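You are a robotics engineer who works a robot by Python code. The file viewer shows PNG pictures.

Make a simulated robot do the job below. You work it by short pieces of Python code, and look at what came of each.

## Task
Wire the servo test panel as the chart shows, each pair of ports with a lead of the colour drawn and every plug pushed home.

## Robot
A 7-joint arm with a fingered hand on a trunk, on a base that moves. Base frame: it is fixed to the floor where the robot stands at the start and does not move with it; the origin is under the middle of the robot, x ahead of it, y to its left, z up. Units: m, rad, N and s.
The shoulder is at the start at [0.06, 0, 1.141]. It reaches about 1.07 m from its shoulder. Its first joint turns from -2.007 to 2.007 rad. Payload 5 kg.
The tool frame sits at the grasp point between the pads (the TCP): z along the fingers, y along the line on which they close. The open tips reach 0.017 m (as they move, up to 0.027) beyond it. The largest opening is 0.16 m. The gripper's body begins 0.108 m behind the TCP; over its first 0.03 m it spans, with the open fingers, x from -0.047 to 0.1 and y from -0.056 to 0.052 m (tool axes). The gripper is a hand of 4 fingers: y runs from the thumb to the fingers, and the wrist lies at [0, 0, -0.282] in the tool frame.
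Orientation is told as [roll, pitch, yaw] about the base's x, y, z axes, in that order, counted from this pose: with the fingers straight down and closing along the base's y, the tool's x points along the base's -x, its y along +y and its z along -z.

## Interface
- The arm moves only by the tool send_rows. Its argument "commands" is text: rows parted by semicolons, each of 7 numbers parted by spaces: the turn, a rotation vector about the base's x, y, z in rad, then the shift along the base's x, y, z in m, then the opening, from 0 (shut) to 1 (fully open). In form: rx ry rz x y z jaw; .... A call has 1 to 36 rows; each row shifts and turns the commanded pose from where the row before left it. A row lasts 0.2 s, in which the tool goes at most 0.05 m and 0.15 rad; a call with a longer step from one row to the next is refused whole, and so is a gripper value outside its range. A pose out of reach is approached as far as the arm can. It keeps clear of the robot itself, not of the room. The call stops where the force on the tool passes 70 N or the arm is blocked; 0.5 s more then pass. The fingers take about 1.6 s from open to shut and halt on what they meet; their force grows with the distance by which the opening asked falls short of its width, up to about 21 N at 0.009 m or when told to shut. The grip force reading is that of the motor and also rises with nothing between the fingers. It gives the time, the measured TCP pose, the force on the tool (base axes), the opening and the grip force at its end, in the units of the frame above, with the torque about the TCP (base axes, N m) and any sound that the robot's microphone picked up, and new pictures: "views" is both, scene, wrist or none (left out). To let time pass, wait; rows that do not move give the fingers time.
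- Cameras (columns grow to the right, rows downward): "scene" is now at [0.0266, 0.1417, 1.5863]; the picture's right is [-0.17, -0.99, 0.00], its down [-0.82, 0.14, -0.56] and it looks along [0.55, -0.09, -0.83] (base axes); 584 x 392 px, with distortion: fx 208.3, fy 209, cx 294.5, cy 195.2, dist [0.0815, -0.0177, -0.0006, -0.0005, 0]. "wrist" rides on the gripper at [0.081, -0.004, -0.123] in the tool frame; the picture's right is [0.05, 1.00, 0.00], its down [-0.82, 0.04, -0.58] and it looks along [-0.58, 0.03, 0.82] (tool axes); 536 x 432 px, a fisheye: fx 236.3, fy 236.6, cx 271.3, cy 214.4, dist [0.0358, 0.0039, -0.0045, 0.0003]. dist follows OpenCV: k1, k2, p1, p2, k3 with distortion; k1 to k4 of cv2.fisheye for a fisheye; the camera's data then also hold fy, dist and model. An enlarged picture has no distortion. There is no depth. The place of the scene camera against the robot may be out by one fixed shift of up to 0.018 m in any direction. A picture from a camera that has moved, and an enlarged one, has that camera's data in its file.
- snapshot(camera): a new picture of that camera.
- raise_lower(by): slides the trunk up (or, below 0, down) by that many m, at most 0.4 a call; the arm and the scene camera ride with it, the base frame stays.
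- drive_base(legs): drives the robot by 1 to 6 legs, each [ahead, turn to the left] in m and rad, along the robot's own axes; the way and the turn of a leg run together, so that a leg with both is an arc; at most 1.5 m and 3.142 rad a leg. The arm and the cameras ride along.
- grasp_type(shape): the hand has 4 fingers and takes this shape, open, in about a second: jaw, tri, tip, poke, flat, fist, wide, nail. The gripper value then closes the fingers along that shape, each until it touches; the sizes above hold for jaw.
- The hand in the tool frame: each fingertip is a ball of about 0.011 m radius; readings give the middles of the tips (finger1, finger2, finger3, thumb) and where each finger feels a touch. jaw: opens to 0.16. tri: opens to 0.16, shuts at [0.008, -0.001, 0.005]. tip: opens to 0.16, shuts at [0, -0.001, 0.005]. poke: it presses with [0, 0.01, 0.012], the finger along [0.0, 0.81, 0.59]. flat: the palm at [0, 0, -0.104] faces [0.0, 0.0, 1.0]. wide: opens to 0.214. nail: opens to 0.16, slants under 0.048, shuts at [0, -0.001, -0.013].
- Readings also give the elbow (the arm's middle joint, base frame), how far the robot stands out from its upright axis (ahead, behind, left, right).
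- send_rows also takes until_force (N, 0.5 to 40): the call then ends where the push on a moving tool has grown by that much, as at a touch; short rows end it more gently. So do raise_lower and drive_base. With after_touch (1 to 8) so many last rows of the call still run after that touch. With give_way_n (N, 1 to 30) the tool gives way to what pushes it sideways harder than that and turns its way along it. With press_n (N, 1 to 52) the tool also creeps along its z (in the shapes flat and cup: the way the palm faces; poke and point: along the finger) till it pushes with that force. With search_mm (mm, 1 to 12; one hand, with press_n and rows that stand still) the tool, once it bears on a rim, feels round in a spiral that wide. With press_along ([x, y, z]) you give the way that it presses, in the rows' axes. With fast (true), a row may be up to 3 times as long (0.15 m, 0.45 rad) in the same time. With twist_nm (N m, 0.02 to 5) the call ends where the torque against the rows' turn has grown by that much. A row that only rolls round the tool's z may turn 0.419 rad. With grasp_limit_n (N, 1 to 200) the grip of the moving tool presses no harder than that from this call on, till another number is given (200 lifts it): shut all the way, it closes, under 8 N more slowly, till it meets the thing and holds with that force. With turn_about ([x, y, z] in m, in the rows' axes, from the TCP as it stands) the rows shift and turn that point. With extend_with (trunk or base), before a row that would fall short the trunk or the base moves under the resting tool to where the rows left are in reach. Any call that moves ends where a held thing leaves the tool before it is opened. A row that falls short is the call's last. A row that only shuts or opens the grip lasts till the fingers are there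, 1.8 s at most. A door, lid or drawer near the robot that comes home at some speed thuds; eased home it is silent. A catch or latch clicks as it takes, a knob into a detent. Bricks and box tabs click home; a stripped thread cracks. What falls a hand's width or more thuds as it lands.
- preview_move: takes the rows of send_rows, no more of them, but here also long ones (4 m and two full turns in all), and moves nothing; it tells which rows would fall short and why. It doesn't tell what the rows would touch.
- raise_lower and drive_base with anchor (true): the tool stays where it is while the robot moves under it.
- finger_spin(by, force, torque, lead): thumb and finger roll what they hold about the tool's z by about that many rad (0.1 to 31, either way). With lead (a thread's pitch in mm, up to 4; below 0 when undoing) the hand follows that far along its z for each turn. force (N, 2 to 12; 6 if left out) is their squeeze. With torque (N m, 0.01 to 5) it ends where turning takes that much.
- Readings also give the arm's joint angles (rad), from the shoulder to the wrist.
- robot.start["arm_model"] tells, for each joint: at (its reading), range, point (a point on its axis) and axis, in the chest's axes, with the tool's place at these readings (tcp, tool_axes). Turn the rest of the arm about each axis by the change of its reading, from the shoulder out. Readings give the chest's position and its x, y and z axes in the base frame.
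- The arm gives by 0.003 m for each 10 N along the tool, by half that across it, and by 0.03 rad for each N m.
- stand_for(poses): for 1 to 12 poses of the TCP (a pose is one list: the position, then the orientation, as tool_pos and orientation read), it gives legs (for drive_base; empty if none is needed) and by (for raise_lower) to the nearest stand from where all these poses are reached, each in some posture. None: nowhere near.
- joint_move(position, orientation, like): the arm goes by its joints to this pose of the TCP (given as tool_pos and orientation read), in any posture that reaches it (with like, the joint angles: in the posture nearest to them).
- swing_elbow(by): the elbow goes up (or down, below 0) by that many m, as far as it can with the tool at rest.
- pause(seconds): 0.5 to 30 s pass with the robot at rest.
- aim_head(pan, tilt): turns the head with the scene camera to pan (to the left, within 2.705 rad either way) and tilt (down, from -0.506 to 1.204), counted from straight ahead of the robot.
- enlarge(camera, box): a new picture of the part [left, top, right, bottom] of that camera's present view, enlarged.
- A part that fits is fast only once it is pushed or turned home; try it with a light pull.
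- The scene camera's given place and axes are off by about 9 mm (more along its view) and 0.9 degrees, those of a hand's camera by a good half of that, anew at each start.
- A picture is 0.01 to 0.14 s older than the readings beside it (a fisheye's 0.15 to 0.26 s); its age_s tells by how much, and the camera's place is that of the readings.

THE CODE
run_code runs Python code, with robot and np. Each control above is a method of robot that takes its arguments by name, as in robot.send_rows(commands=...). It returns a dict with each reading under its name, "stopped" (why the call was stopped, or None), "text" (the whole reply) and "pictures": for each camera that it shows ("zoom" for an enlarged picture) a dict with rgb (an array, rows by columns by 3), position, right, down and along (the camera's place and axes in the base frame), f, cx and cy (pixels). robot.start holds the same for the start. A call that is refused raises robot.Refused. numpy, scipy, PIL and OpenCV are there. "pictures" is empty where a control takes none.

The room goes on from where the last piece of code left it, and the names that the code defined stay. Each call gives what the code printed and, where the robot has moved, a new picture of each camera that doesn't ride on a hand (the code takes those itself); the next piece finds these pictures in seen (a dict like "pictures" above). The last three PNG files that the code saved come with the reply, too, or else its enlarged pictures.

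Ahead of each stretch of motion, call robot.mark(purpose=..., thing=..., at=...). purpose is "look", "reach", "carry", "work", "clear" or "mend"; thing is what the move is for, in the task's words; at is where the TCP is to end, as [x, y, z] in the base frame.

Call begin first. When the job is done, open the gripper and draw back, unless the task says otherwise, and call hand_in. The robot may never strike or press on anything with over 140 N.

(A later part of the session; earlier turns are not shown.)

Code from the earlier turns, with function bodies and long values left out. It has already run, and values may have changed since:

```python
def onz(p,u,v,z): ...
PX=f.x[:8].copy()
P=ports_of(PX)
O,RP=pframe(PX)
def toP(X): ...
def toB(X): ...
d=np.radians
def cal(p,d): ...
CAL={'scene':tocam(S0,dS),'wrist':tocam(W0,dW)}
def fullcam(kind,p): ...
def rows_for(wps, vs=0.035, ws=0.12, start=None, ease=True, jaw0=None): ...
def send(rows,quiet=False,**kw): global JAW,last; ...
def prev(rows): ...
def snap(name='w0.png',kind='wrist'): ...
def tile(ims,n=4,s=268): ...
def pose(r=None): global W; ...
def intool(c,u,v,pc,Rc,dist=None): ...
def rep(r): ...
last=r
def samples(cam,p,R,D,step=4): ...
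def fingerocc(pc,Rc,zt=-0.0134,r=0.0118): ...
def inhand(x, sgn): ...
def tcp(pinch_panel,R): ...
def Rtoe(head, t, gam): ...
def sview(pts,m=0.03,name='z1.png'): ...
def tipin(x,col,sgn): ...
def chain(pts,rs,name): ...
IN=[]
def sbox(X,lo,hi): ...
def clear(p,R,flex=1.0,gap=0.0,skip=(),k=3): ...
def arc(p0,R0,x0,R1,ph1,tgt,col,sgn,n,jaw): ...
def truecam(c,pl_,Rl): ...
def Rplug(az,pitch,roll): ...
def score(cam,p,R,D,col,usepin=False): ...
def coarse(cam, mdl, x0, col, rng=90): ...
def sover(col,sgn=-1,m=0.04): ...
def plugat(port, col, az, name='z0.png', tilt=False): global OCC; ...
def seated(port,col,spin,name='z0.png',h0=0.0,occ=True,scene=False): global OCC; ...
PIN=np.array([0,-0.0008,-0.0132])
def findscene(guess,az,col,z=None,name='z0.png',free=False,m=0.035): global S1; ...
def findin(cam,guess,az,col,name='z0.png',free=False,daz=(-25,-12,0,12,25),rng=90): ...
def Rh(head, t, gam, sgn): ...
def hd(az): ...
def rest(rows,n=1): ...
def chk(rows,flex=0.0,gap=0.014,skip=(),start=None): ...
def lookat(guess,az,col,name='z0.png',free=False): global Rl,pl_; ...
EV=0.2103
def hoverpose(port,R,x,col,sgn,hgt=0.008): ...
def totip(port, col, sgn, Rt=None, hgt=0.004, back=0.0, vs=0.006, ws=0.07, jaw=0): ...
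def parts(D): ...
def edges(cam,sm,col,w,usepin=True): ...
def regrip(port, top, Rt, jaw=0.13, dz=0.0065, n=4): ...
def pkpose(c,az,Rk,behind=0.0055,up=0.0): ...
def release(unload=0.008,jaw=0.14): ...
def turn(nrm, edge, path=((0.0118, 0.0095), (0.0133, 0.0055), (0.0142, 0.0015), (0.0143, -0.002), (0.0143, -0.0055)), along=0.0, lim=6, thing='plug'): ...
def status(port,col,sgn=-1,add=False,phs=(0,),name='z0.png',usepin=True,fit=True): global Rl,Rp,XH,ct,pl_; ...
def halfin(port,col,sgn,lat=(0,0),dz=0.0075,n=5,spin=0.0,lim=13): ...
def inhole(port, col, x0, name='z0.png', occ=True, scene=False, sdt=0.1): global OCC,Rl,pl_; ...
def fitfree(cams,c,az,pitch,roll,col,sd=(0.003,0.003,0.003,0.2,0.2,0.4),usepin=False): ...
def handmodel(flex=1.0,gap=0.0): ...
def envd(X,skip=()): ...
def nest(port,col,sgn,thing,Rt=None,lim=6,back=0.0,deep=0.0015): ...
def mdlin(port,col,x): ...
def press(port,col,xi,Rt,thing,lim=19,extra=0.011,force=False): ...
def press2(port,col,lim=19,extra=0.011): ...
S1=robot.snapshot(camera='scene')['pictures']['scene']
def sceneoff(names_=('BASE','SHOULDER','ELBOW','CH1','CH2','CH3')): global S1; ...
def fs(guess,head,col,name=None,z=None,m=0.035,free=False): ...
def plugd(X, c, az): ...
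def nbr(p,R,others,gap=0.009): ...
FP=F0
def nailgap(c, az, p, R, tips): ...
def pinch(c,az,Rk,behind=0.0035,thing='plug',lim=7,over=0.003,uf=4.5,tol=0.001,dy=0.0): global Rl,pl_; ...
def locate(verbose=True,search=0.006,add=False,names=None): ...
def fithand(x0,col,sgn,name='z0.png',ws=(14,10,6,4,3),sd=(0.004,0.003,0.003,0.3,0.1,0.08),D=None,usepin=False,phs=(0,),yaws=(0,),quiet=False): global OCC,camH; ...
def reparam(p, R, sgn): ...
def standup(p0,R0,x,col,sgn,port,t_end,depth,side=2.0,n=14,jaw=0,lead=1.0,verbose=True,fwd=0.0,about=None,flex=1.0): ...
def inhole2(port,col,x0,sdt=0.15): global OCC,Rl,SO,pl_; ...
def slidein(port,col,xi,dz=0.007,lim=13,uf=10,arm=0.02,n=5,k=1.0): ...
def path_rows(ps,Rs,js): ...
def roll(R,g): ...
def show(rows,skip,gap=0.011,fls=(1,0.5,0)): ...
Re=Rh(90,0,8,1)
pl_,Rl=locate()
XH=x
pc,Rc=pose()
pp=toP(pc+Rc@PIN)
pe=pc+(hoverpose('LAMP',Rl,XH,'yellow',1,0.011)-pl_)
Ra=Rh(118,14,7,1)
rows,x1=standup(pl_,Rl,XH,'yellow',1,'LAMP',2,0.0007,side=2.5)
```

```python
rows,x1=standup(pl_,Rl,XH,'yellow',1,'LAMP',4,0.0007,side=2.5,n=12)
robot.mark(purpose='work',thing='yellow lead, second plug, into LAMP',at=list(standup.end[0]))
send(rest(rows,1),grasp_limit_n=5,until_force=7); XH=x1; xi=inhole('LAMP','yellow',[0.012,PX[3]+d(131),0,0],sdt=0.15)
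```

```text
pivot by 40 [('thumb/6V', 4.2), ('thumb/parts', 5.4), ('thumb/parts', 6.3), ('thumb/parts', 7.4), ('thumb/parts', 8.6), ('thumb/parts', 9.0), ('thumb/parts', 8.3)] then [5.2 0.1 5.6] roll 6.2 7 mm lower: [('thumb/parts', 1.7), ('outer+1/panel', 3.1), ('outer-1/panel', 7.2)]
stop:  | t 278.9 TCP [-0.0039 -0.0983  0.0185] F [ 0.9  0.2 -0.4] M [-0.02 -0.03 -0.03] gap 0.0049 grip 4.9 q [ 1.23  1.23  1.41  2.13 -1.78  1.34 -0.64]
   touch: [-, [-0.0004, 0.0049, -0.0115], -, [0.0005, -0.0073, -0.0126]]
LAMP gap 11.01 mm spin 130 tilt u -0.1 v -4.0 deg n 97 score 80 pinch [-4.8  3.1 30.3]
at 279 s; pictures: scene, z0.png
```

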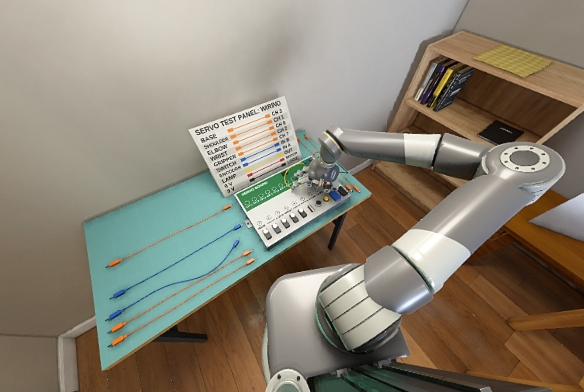

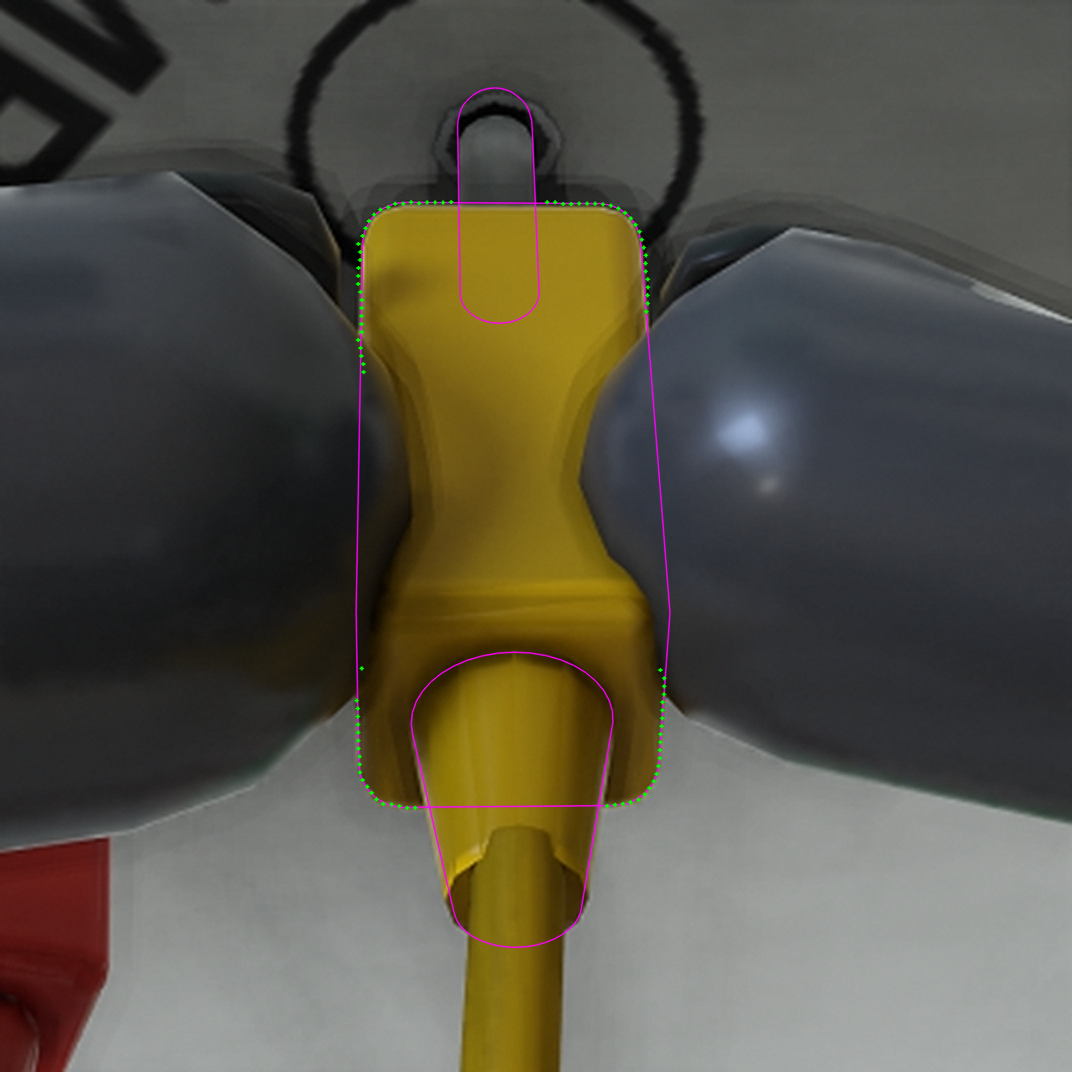

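```python
robot.mark(purpose='work',thing='yellow lead, second plug, into LAMP',at=list(pose()[0]-[0,0,0.007]))
slidein('LAMP','yellow',xi,dz=0.0065,lim=13,arm=0.03,k=0.6); xi=inhole('LAMP','yellow',[0.005,xi[1],0,0])
```

```text
n 6 clear [('thumb/parts', 2.2), ('thumb/parts', 3.3), ('thumb/parts', 4.4)] end thumb/parts 2.2
stop:  | t 280.5 TCP [-0.0019 -0.0982  0.0116] F [ 0.3 -0.1  4.4] M [-0.   -0.01 -0.02] gap 0.0048 grip 13.2 q [ 1.22  1.24  1.4   2.13 -1.79  1.33 -0.63]
   touch: [-, [-0.0003, 0.0045, -0.0106], -, [0.0, -0.007, -0.0119]]
LAMP gap 5.57 mm spin 130 tilt u -0.7 v -0.9 deg n 98 score 84 pinch [-5.   4.6 23.9]
at 281 s; pictures: scene, z0.png
```

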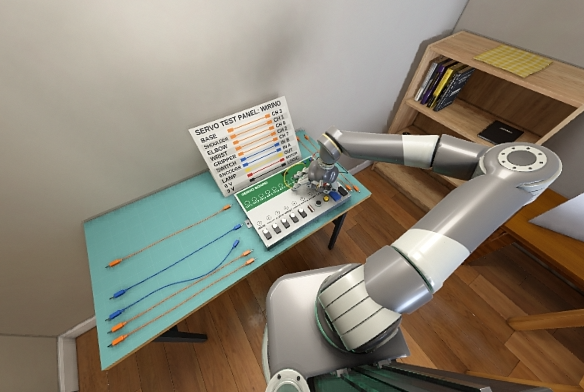

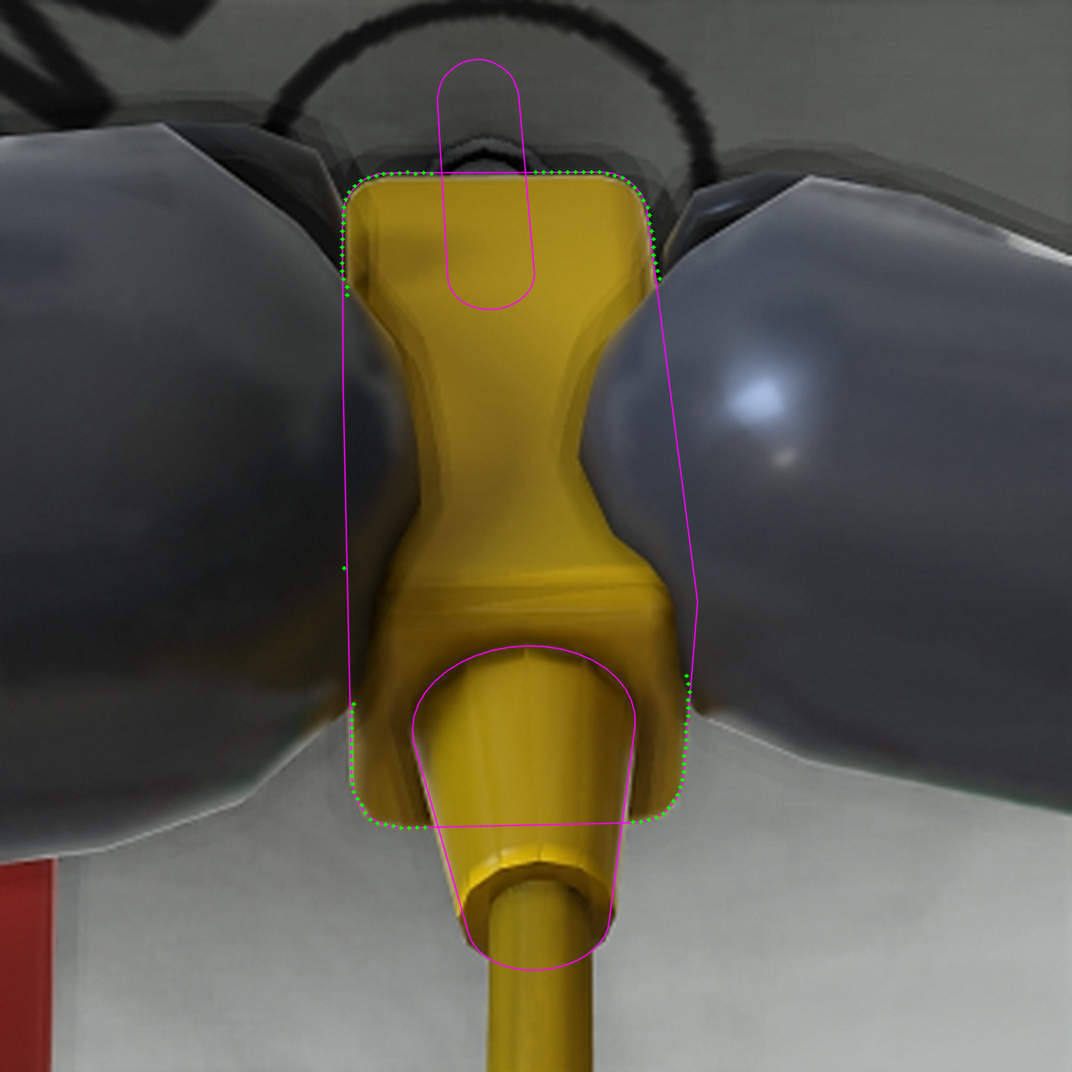

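```python
def press2(port,col,lim=19,extra=0.011,sp=None):
    pp=pl_+Rl@PIN; e=(P[port]-pp)*[1,1,0]; dz=(pp-P[port])[2]-0.0315+extra; n=int(np.ceil(dz/0.002))
    rows=np.array([[0,0,0,0,0,0,0]]+[np.r_[0,0,0,(e/3 if i<3 else e*0)+[0,0,-dz/n],0] for i in range(n)],float)
    r=send(rest(rows,1),grasp_limit_n=200,until_force=lim); sp=np.arctan2(Rl[1,0],Rl[0,0]) if sp is None else sp; x=inhole(port,col,[0,sp,0,0],sdt=0.01)
    if 'snap' in r['text'] and port not in IN: IN.append(port)
    print(IN); return x
def press(port,col,xi,Rt,thing,lim=19,extra=0.011,force=False):
    rows=regrip(port,0.026+xi[0],Rt); rows[0,5]=max(0,last['contact_force'][2])*0.00036; chk(rows,flex=0,gap=0.011,start=(pl_-[0,0,rows[0,5]],Rl),skip=(port,))
    robot.mark(purpose='work',thing=thing,at=list(P[port]+[0,0,0.0326]-Rt@PIN))
    send(rest(rows,2),grasp_limit_n=200); x=inhole(port,col,[xi[0],xi[1],0,0],name='z1.png')
    if not force and (abs(x[0]-xi[0])>0.0025 or np.hypot(*x[2:])>d(10)): print('CHECK'); return None
    return press2(port,col,lim,extra,sp=x[1])
x=press('LAMP','yellow',xi,Rh(131,0,3,1),'yellow lead, second plug, home in LAMP'); q=snap('z2.png')
```

```text
n 5 clear [('thumb/parts', 1.1), ('thumb/parts', 6.6), ('thumb/parts', 12.3)] end thumb/6V 15.3
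stop:  | t 282.1 TCP [ 0.0022 -0.0999  0.025 ] F [ 0.4 -0.   0.2] M [ 0.01 -0.03  0.01] gap 0.0212 grip 0.1 q [ 1.15  1.21  1.4   2.03 -1.71  1.44 -0.76]
   mean force: [0.26, -0.38, 0.22]
LAMP gap 6.27 mm spin 131 tilt u -0.5 v -0.8 deg n 149 score 130 pinch [ 0.1  0.7 38.2]
stop: stopped in row 10: the force on the tool changed by as much as was ask | t 285.4 TCP [ 0.0026 -0.1013  0.0198] F [-1.3 -0.5  5.4] M [-0.03  0.02  0.04] gap 0.0034 grip 21.5 q [ 1.15  1.21  1.38  2.03 -1.71  1.43 -0.75]
   touch: [-, [0.001, 0.0037, -0.0037], -, [0.0014, -0.0083, -0.0023]] | heard: snap
LAMP gap 0.35 mm spin 131 tilt u -0.6 v 1.0 deg n 129 score 102 pinch [ 0.5  0.3 32.9]
['6V', 'MOTOR', '9V', 'LOGIC', 'OUT', 'LAMP']
at 285 s; pictures: scene, z1.png, z0.png, z2.png
```

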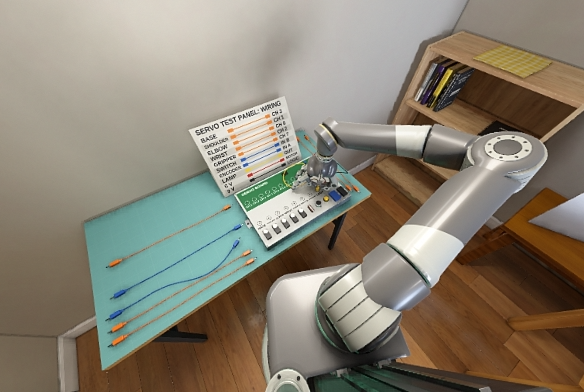

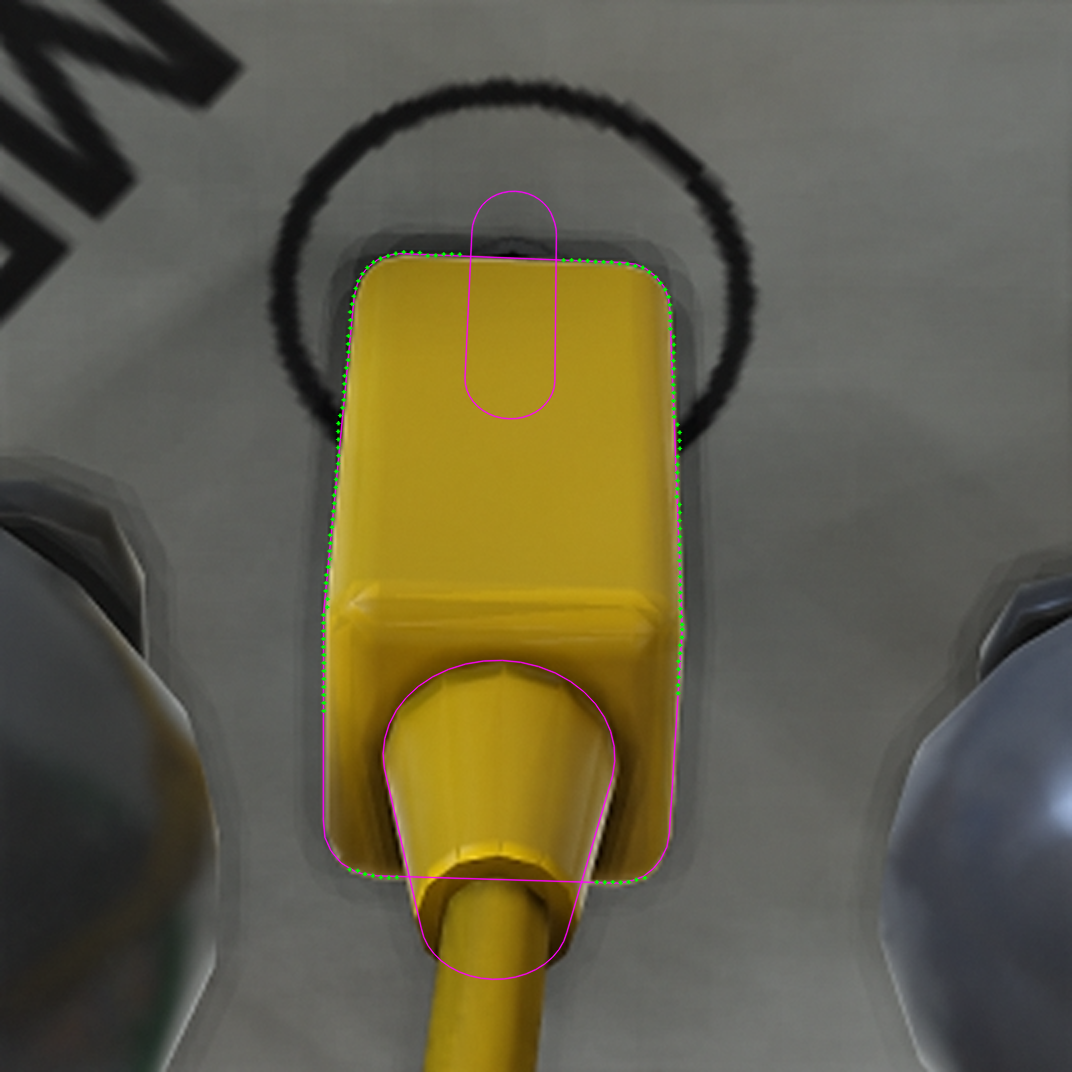

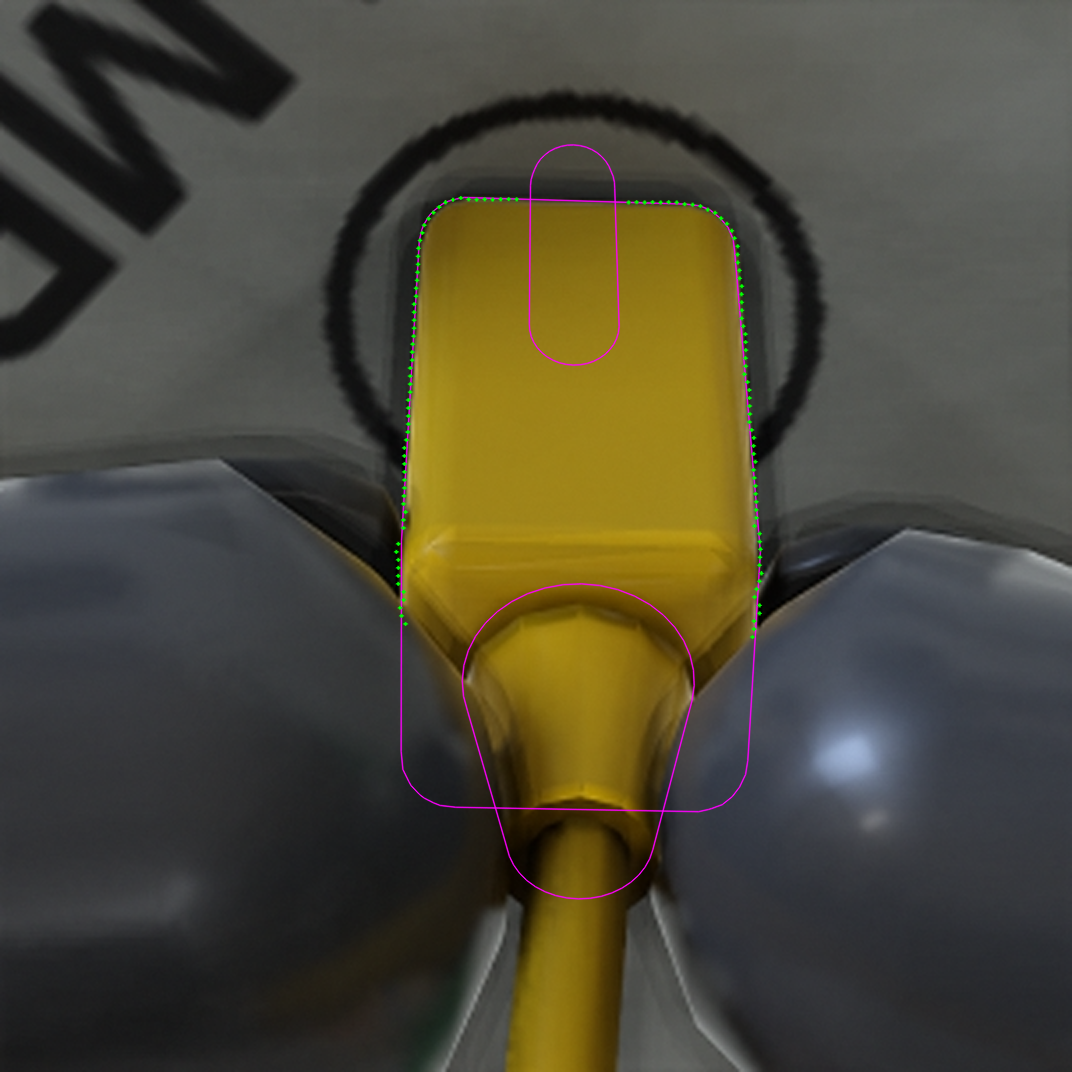

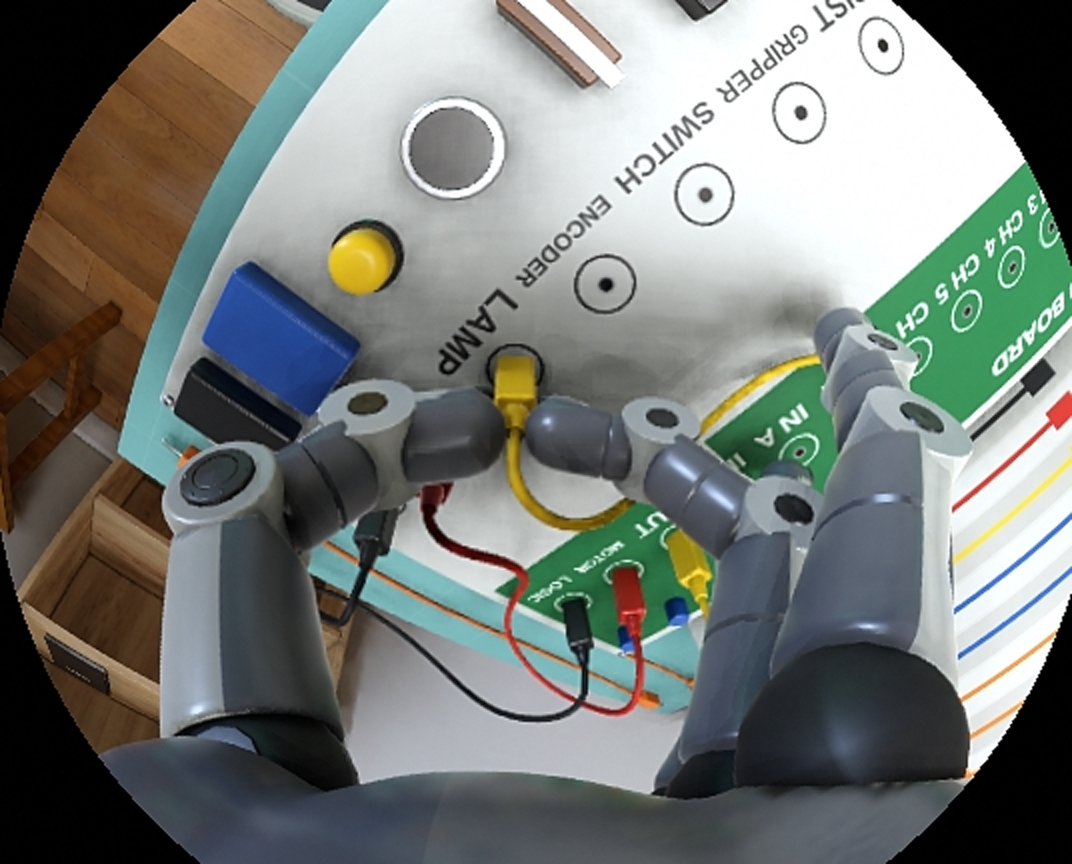

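```python
SO=sceneoff(); print(list(FP))
for n,col,h_ in (('blueF','blue',-60),('blueB','blue',-90),('orA','orange',-90),('orB','orange',-90),('orC','orange',-90)):
    FP[n]=fs(FP[n][0],h_,col,'z0.png' if n=='blueF' else None)
sview([toB([0.05,0.45,-0.036])],0.27,'z1.png')
c,az=FP['blueF']; Rk=Rh(np.degrees(az-PX[3]),0,3.5,-1); pk=pkpose(c,az,Rk,0.0028); print(nbr(pk,Rk,['blueB','orB','orC','orA']),clear(pk,Rk,0,0.012))
```

```text
scene off [-0.7  0.3  0. ] 6
['blueF', 'yellow', 'blueB', 'orA', 'orB', 'orC']
blue at [ -9.2 296.6 -30. ] heading -60.8 pitch 0.0 roll 0.0 n 71 score 68
blue at [ 50.4 261.9 -30. ] heading -90.9 pitch -0.0 roll 0.0 n 68 score 65
orange at [160.7 259.2 -30. ] heading -87.7 pitch 0.0 roll -0.0 n 64 score 62
orange at [-66.6 279.6 -30. ] heading -93.5 pitch -0.0 roll -0.0 n 73 score 70
orange at [-101.6  282.8  -30. ] heading -92.0 pitch 0.0 roll -0.0 n 74 score 70
{'blueB': [37.0, 31.2, 62.1], 'orB': [-2.8, 6.7, 8.9], 'orC': [28.0, 34.6, 34.9], 'orA': [63.8, 59.1, 89.3]} [('nail/table', np.float64(-1.9)), ('thumb/table', np.float64(-0.3)), ('finger/table', np.float64(0.5))]
at 285 s; pictures: z0.png, z1.png
```

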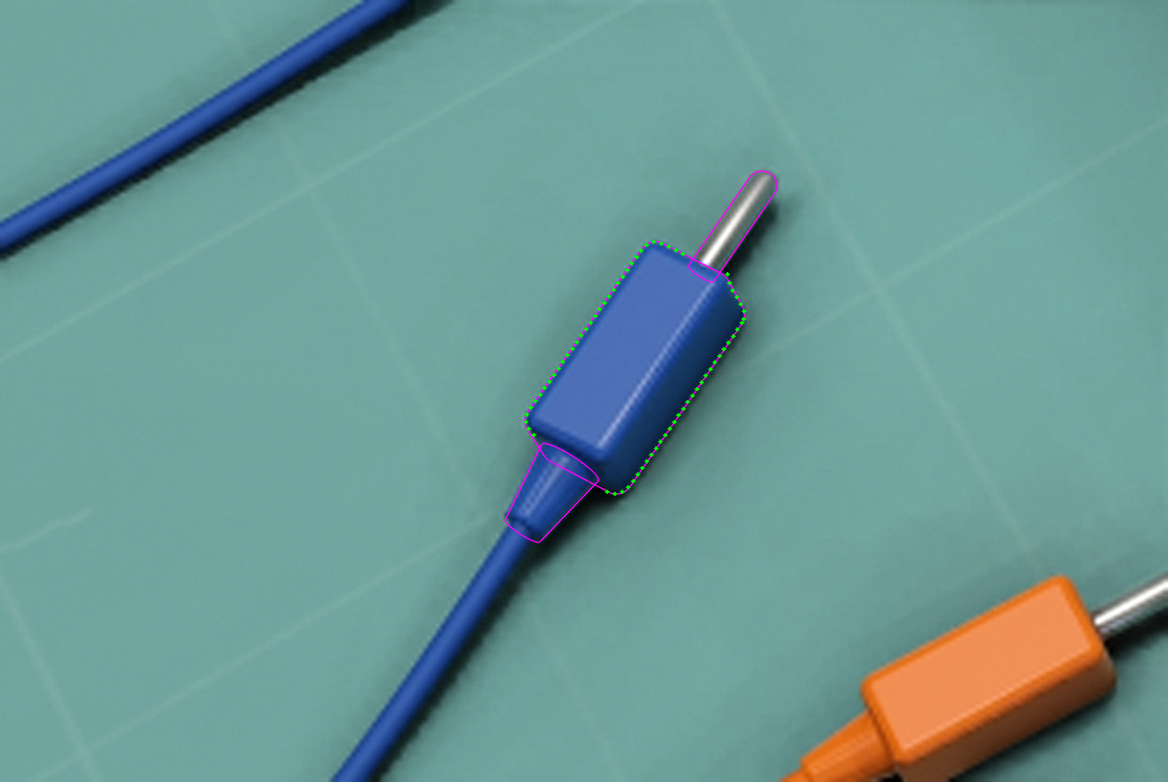

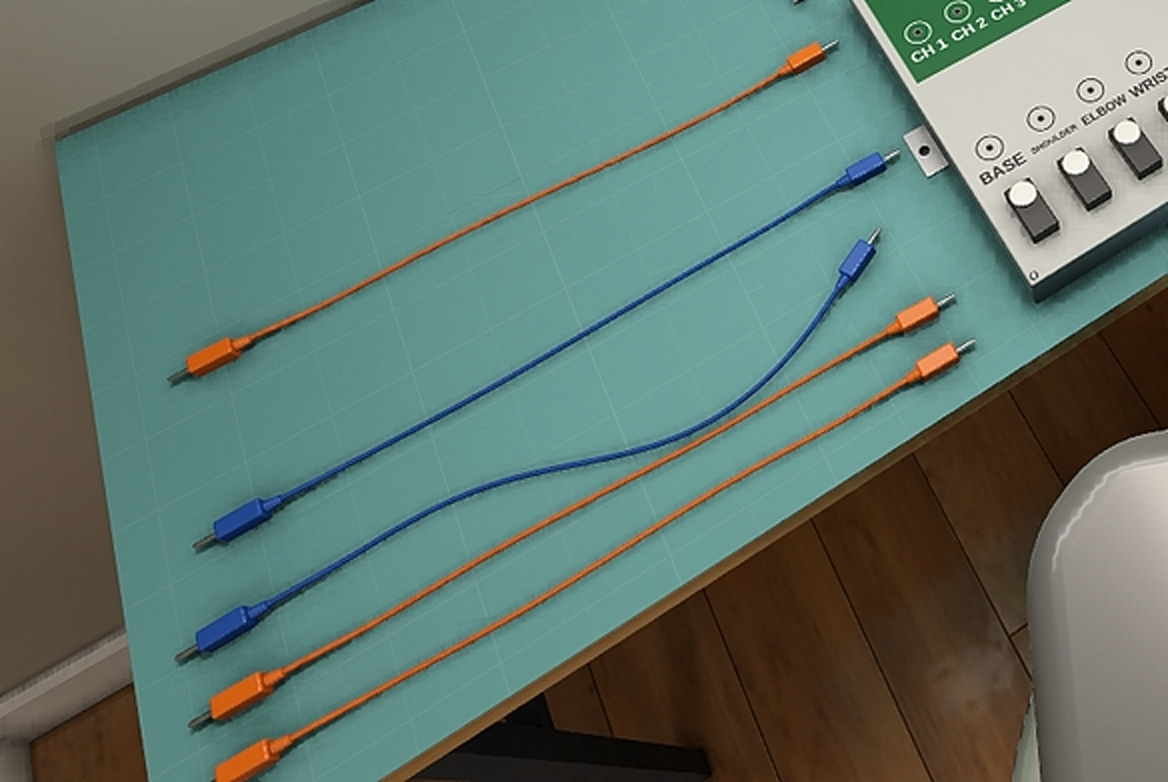

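```python
for nm,hs in (('blueF',(-90,-80,-50,-40,-30)),('blueB',(-91,-85,-97))):
    c,az=FP[nm]
    for h_ in hs:
        Rk=Rh(h_,0,3,-1); pk=pkpose(c,az,Rk,0.0028); print(nm,h_,nbr(pk,Rk,[n for n in ['blueF','blueB','orB','orC','orA'] if n!=nm]),[(a,float(b)) for a,b in clear(pk,Rk,0,0.012,k=8) if 'table' not in a][:2])
```

```text
blueF -90 {'blueB': [14.7, 12.5, 41.3], 'orB': [-3.4, 0.4, 19.4], 'orC': [22.4, 27.6, 37.0], 'orA': [25.5, 29.6, 35.7]} [('outer-1/panel', 47.8), ('thumb/panel', 73.9)]
blueF -80 {'blueB': [22.6, 17.1, 49.2], 'orB': [-4.1, 0.2, 11.1], 'orC': [23.0, 28.9, 34.3], 'orA': [25.7, 26.1, 49.2]} [('thumb/panel', 60.4), ('outer-1/panel', 66.6)]
blueF -50 {'blueB': [43.0, 38.7, 65.7], 'orB': [0.3, 15.1, 8.6], 'orC': [32.6, 42.7, 38.3], 'orA': [87.2, 81.7, 112.7]} [('thumb/panel', 25.9), ('thumb/parts', 39.5)]
blueF -40 {'blueB': [46.8, 43.9, 68.9], 'orB': [4.6, 22.5, 10.6], 'orC': [38.8, 51.9, 43.7], 'orA': [108.2, 103.5, 133.1]} [('thumb/panel', 18.2), ('thumb/parts', 30.8)]
blueF -30 {'blueB': [49.9, 47.3, 65.7], 'orB': [14.1, 29.8, 17.0], 'orC': [47.3, 60.6, 50.7], 'orA': [126.7, 123.7, 150.1]} [('thumb/panel', 13.2), ('thumb/parts', 24.4)]
blueB -91 {'blueF': [4.0, 30.5, 0.8], 'orB': [43.5, 50.3, 50.2], 'orC': [71.9, 78.2, 78.5], 'orA': [6.6, 10.1, 6.0]} [('outer-1/panel', 11.2), ('outer-1/chart', 25.0)]
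blueB -85 {'blueF': [9.2, 35.6, -0.4], 'orB': [43.3, 52.3, 50.5], 'orC': [71.2, 79.4, 77.7], 'orA': [1.7, 17.6, 8.3]} [('outer-1/chart', 22.6), ('outer-1/panel', 23.2)]
blueB -97 {'blueF': [0.4, 26.0, -0.2], 'orB': [43.6, 50.3, 50.4], 'orC': [71.6, 78.8, 77.7], 'orA': [4.5, 8.6, 8.2]} [('outer-1/panel', -1.6), ('outer-1/chart', 27.9)]
at 285 s; pictures: none, as the robot has not moved
```

```python
def leave(thing,jaw=0.15,up=0.018):
    f=max(0,last['contact_force'][2]); r0=np.array([[0,0,0,0,0,0.0005+f*0.0004,jaw],[0,0,0,0,0,0.003,jaw],[0,0,0,0,0,up*0.45,jaw],[0,0,0,0,0,up*0.55,jaw]],float)
    pc,Rc=pose(); return r0,pc+r0[:,3:6].sum(0),Rc
def go2(r0,r1,thing0,thing1,p0,p1,**kw):
    robot.mark(purpose='clear',thing=thing0,at=list(p0)); send(r0,quiet=True,grasp_limit_n=200)
    robot.mark(purpose='reach',thing=thing1,at=list(p1)); return send(r1,**kw)
c,az=FP['blueB']; Rk=Rh(-90,0,3,-1); pk=pkpose(c,az,Rk,0.0028,0.016)
r0,p0,Rc=leave('',0.16); Ra=Rh(125,0,3,1); Rb=Rh(-85,0,3,-1)
r1=rest(rows_for([(tcp([0.004,-0.085,0.115],Ra),Ra,0.14),(tcp([0.04,0.19,0.10],Rb),Rb,0.135),(pk+[0,0,0.045],Rk,0.135),(pk,Rk,0.135)],start=(p0,Rc),jaw0=0.16),2); chk(np.r_[r0,r1],flex=0,gap=0.012,skip=('LAMP',))
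go2(r0,r1,'yellow lead, second plug','blue lead for SWITCH and IN B, first plug',p0,pk); c,az,_,_=lookat(c,az,'blue'); sview([toB([0.05,-0.1,0.0])],0.17,'z2.png')
```

```text
n 22 clear [('outer-1/panel', 13.4), ('thumb/6V', 14.2), ('thumb/6V', 15.4)] end outer-1/panel 13.4
stop:  | t 290.6 TCP [ 0.0509  0.264  -0.022 ] F [-1.1  0.3  0.3] M [-0.04 -0.02  0.  ] gap 0.0221 grip 0.0 q [ 0.33  1.26  1.32  2.09 -1.86  1.4   0.87]
   mean force: [0.61, 0.27, -0.32]
rings 16 shift [ 0.  -0.4 -0.8] rot [ 0.9 -1.7 -0.4] rms 0.18
blue at [ 50.4 261.9 -30. ] heading -90.5 pitch 0.0 roll 0.0 n 145 score 113
at 291 s; pictures: scene, z0.png, z2.png
```

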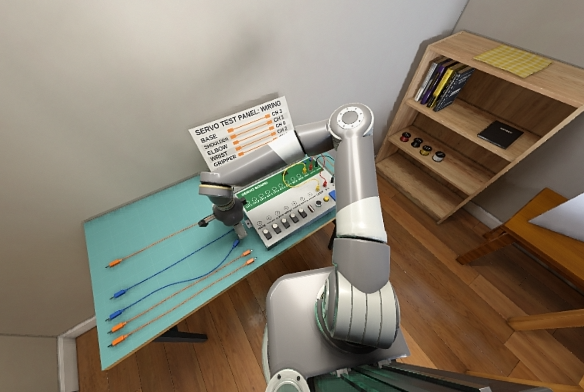

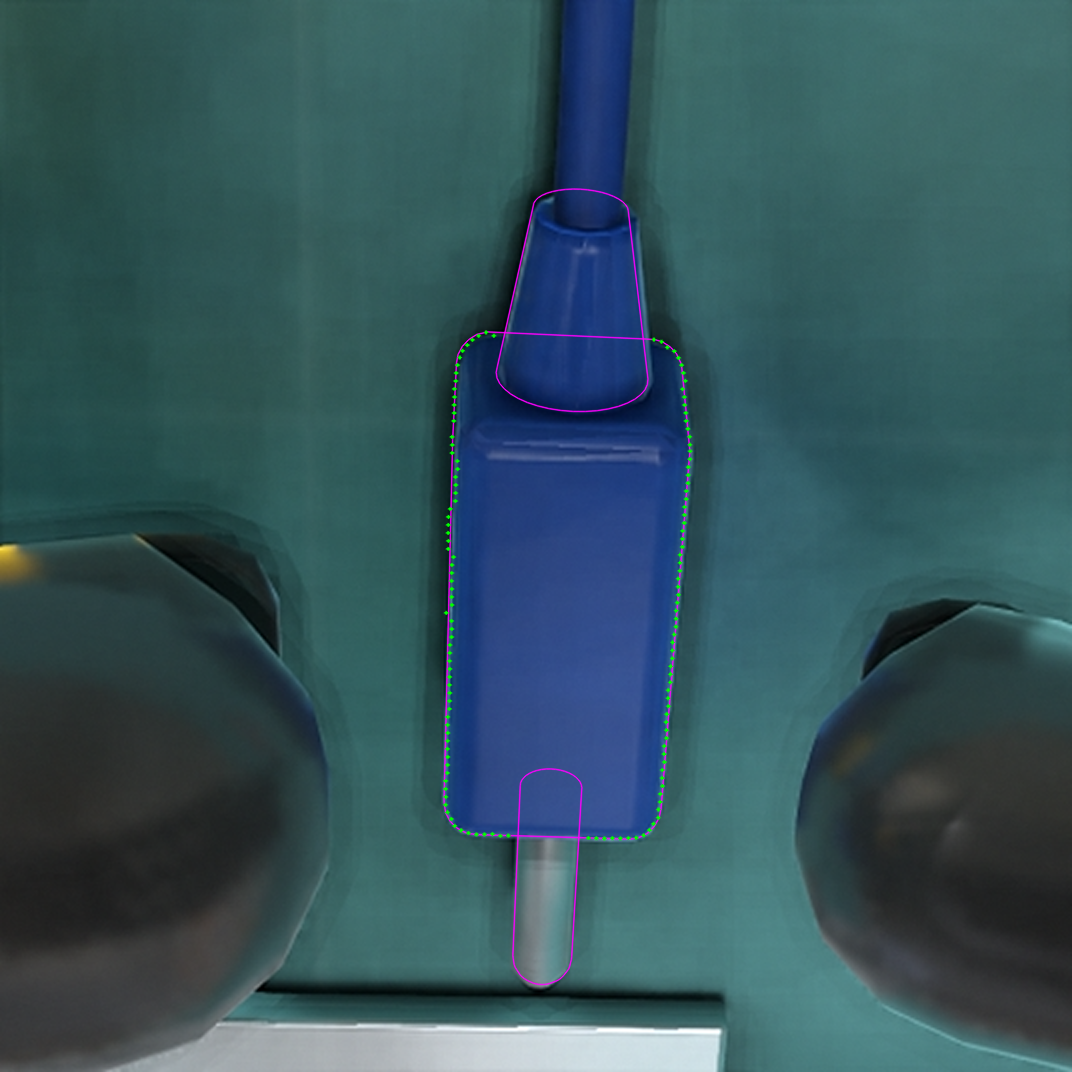

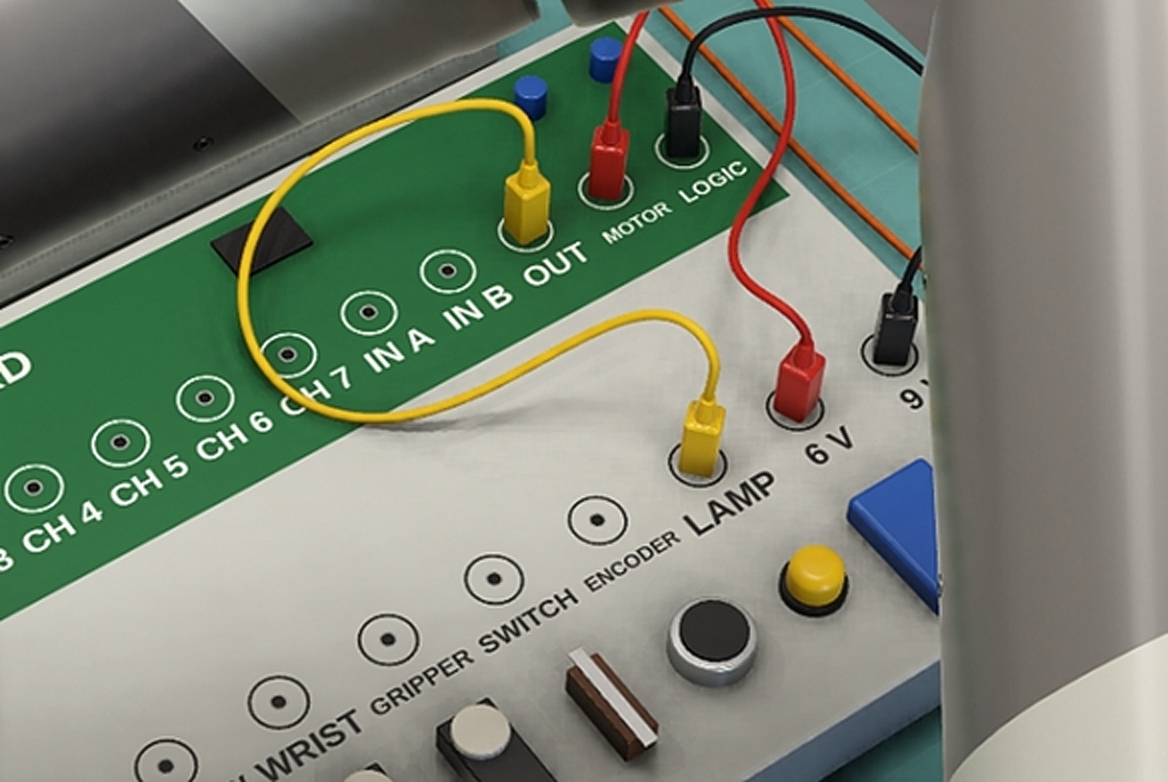

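```python
Rk=Rh(-90.5,0,3,-1); TH='blue lead for SWITCH and IN B, first plug'
ok=pinch(c,az,Rk,0.0037,TH)
if ok:
    XH=fithand([0.0037,0,0.0055,0,0,0],'blue',-1,usepin=False); pl_,Rl=locate(); print(toP(pl_+Rl@PIN), last['fingertips'])
```

```text
stop: stopped in row 7: the force on the tool changed by as much as was aske | t 292.6 TCP [ 0.0517  0.2654 -0.0369] F [-1.  -0.6  2.4] M [0.02 0.04 0.  ] gap 0.0217 grip 0.1 q [ 0.31  1.29  1.29  2.09 -1.91  1.4   0.92]
   touch: [-, -, -, [-0.0008, -0.0236, -0.0015]]
above the aim by -0.1 mm
stop:  | t 294.8 TCP [ 0.0531  0.2644 -0.0373] F [ 3.4 -0.4  6.1] M [ 0.01 -0.64 -0.05] gap 0.0091 grip 6.5 q [ 0.31  1.29  1.29  2.1  -1.93  1.39  0.94]
   touch: [[0.0303, 0.1065, 0.0069], [0.0001, 0.005, -0.0127], [-0.0304, 0.1058, 0.0074], [0.0001, -0.0064, -0.0143]]
in hand: behind 3.3 side -0.3 off 5.0 mm; pivot -0.4 yaw 0.6 roll -1.7 deg; n=99 score=78
rings 12 shift [-0.2 -0.6 -0.6] rot [-0.2  2.8 -0.4] rms 0.23
[ 0.05169402  0.26560402 -0.02503503] [[0.0305, 0.1072, -0.0022], [0.0001, 0.0132, -0.0132], [-0.03, 0.1071, -0.0011], [-0.0001, -0.0178, -0.0151]]
at 295 s; pictures: scene, z0.png
```

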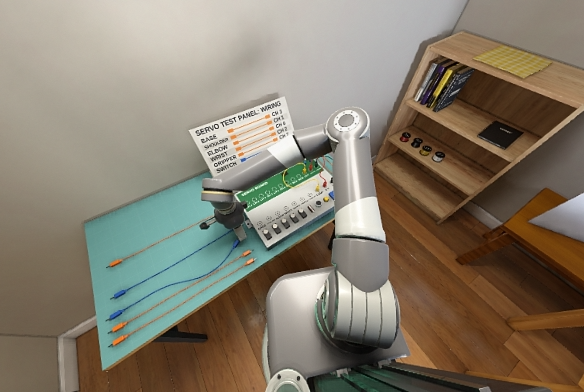

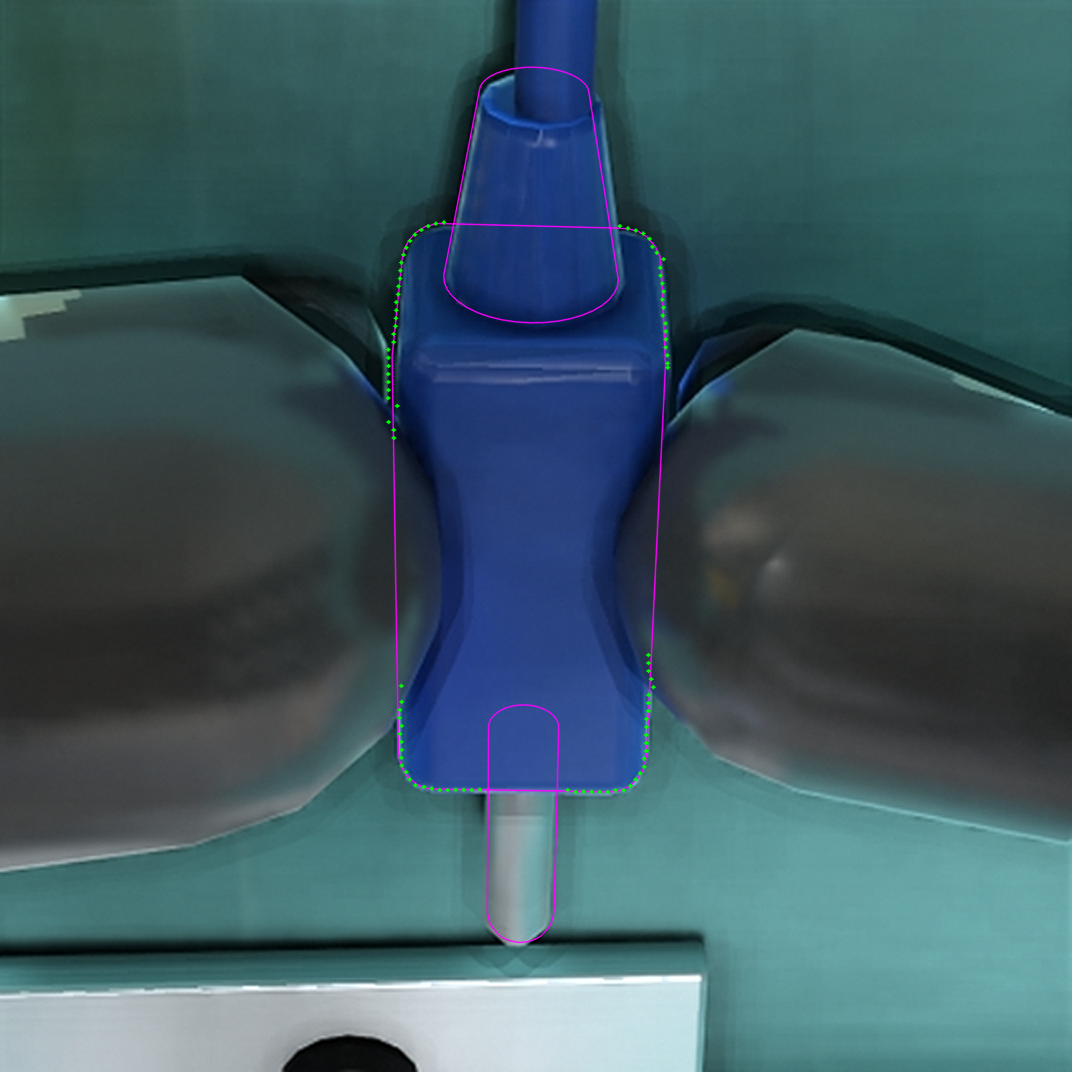

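```python
def toedgeB(thing,col,u=-0.027):
    global XH,pl_,Rl,Re
    pc,Rc=pose(); pp=toP(pc+Rc@PIN); h0=np.degrees(np.arctan2(*(RP.T@-Rc[:,0])[[1,0]])); Re=Rh(90,0,7,-1); pe=tcp([u,EV+0.0095,0.0175],Re)
    R0=Rh(h0,0,5,-1); Ra=Rh(h0+15,0,6,-1); Rb=Rh(0,0,7,-1); Rc_=Rh(70,0,7,-1)
    rows=rest(rows_for([(tcp(pp+[0,0,0.025],R0),R0,0),(tcp([pp[0]*0.8+0.005,pp[1]-0.015,0.05],Ra),Ra,0),(tcp([0.02,0.17,0.08],Rb),Rb,0),(tcp([u+0.007,0.195,0.06],Rc_),Rc_,0),(pe+[0,0,0.014],Re,0),(pe,Re,0)],vs=0.025,ws=0.135),2); chk(rows,flex=1,gap=0)
    robot.mark(purpose='carry',thing=thing,at=list(pe))
    send(rows,grasp_limit_n=7); x=fithand(XH,col,-1,usepin=False); XH=XH if x is None else x; pl_,Rl=locate(); print(toP(pl_+Rl@PIN)); q=snap('z1.png')
toedgeB(TH,'blue')
```

```text
n 30 clear [('outer+1/table', -0.5), ('nail/panel', 4.2), ('nail/panel', 12.9)] end nail/panel 4.2
stop:  | t 300.9 TCP [-0.0332  0.2185  0.0036] F [ 0.3  0.2 -0.8] M [-0.03 -0.03 -0.01] gap 0.0091 grip 7.2 q [ 0.49  1.15  1.35  2.24 -1.65  1.4  -2.35]
   mean force: [0.37, -0.37, -0.34] | touch: [-, [0.0004, 0.0044, -0.0123], -, [0.0002, -0.0064, -0.0133]]
in hand: behind 4.5 side -0.2 off 6.5 mm; pivot 0.0 yaw -0.3 roll -1.8 deg; n=94 score=79
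rings 3 shift [-0.1 -2.2 -0.1] rot [-1.7  0.  -1.5] rms 0.5
[-0.03068861  0.21616939  0.01522283]
at 301 s; pictures: scene, z0.png, z1.png
```

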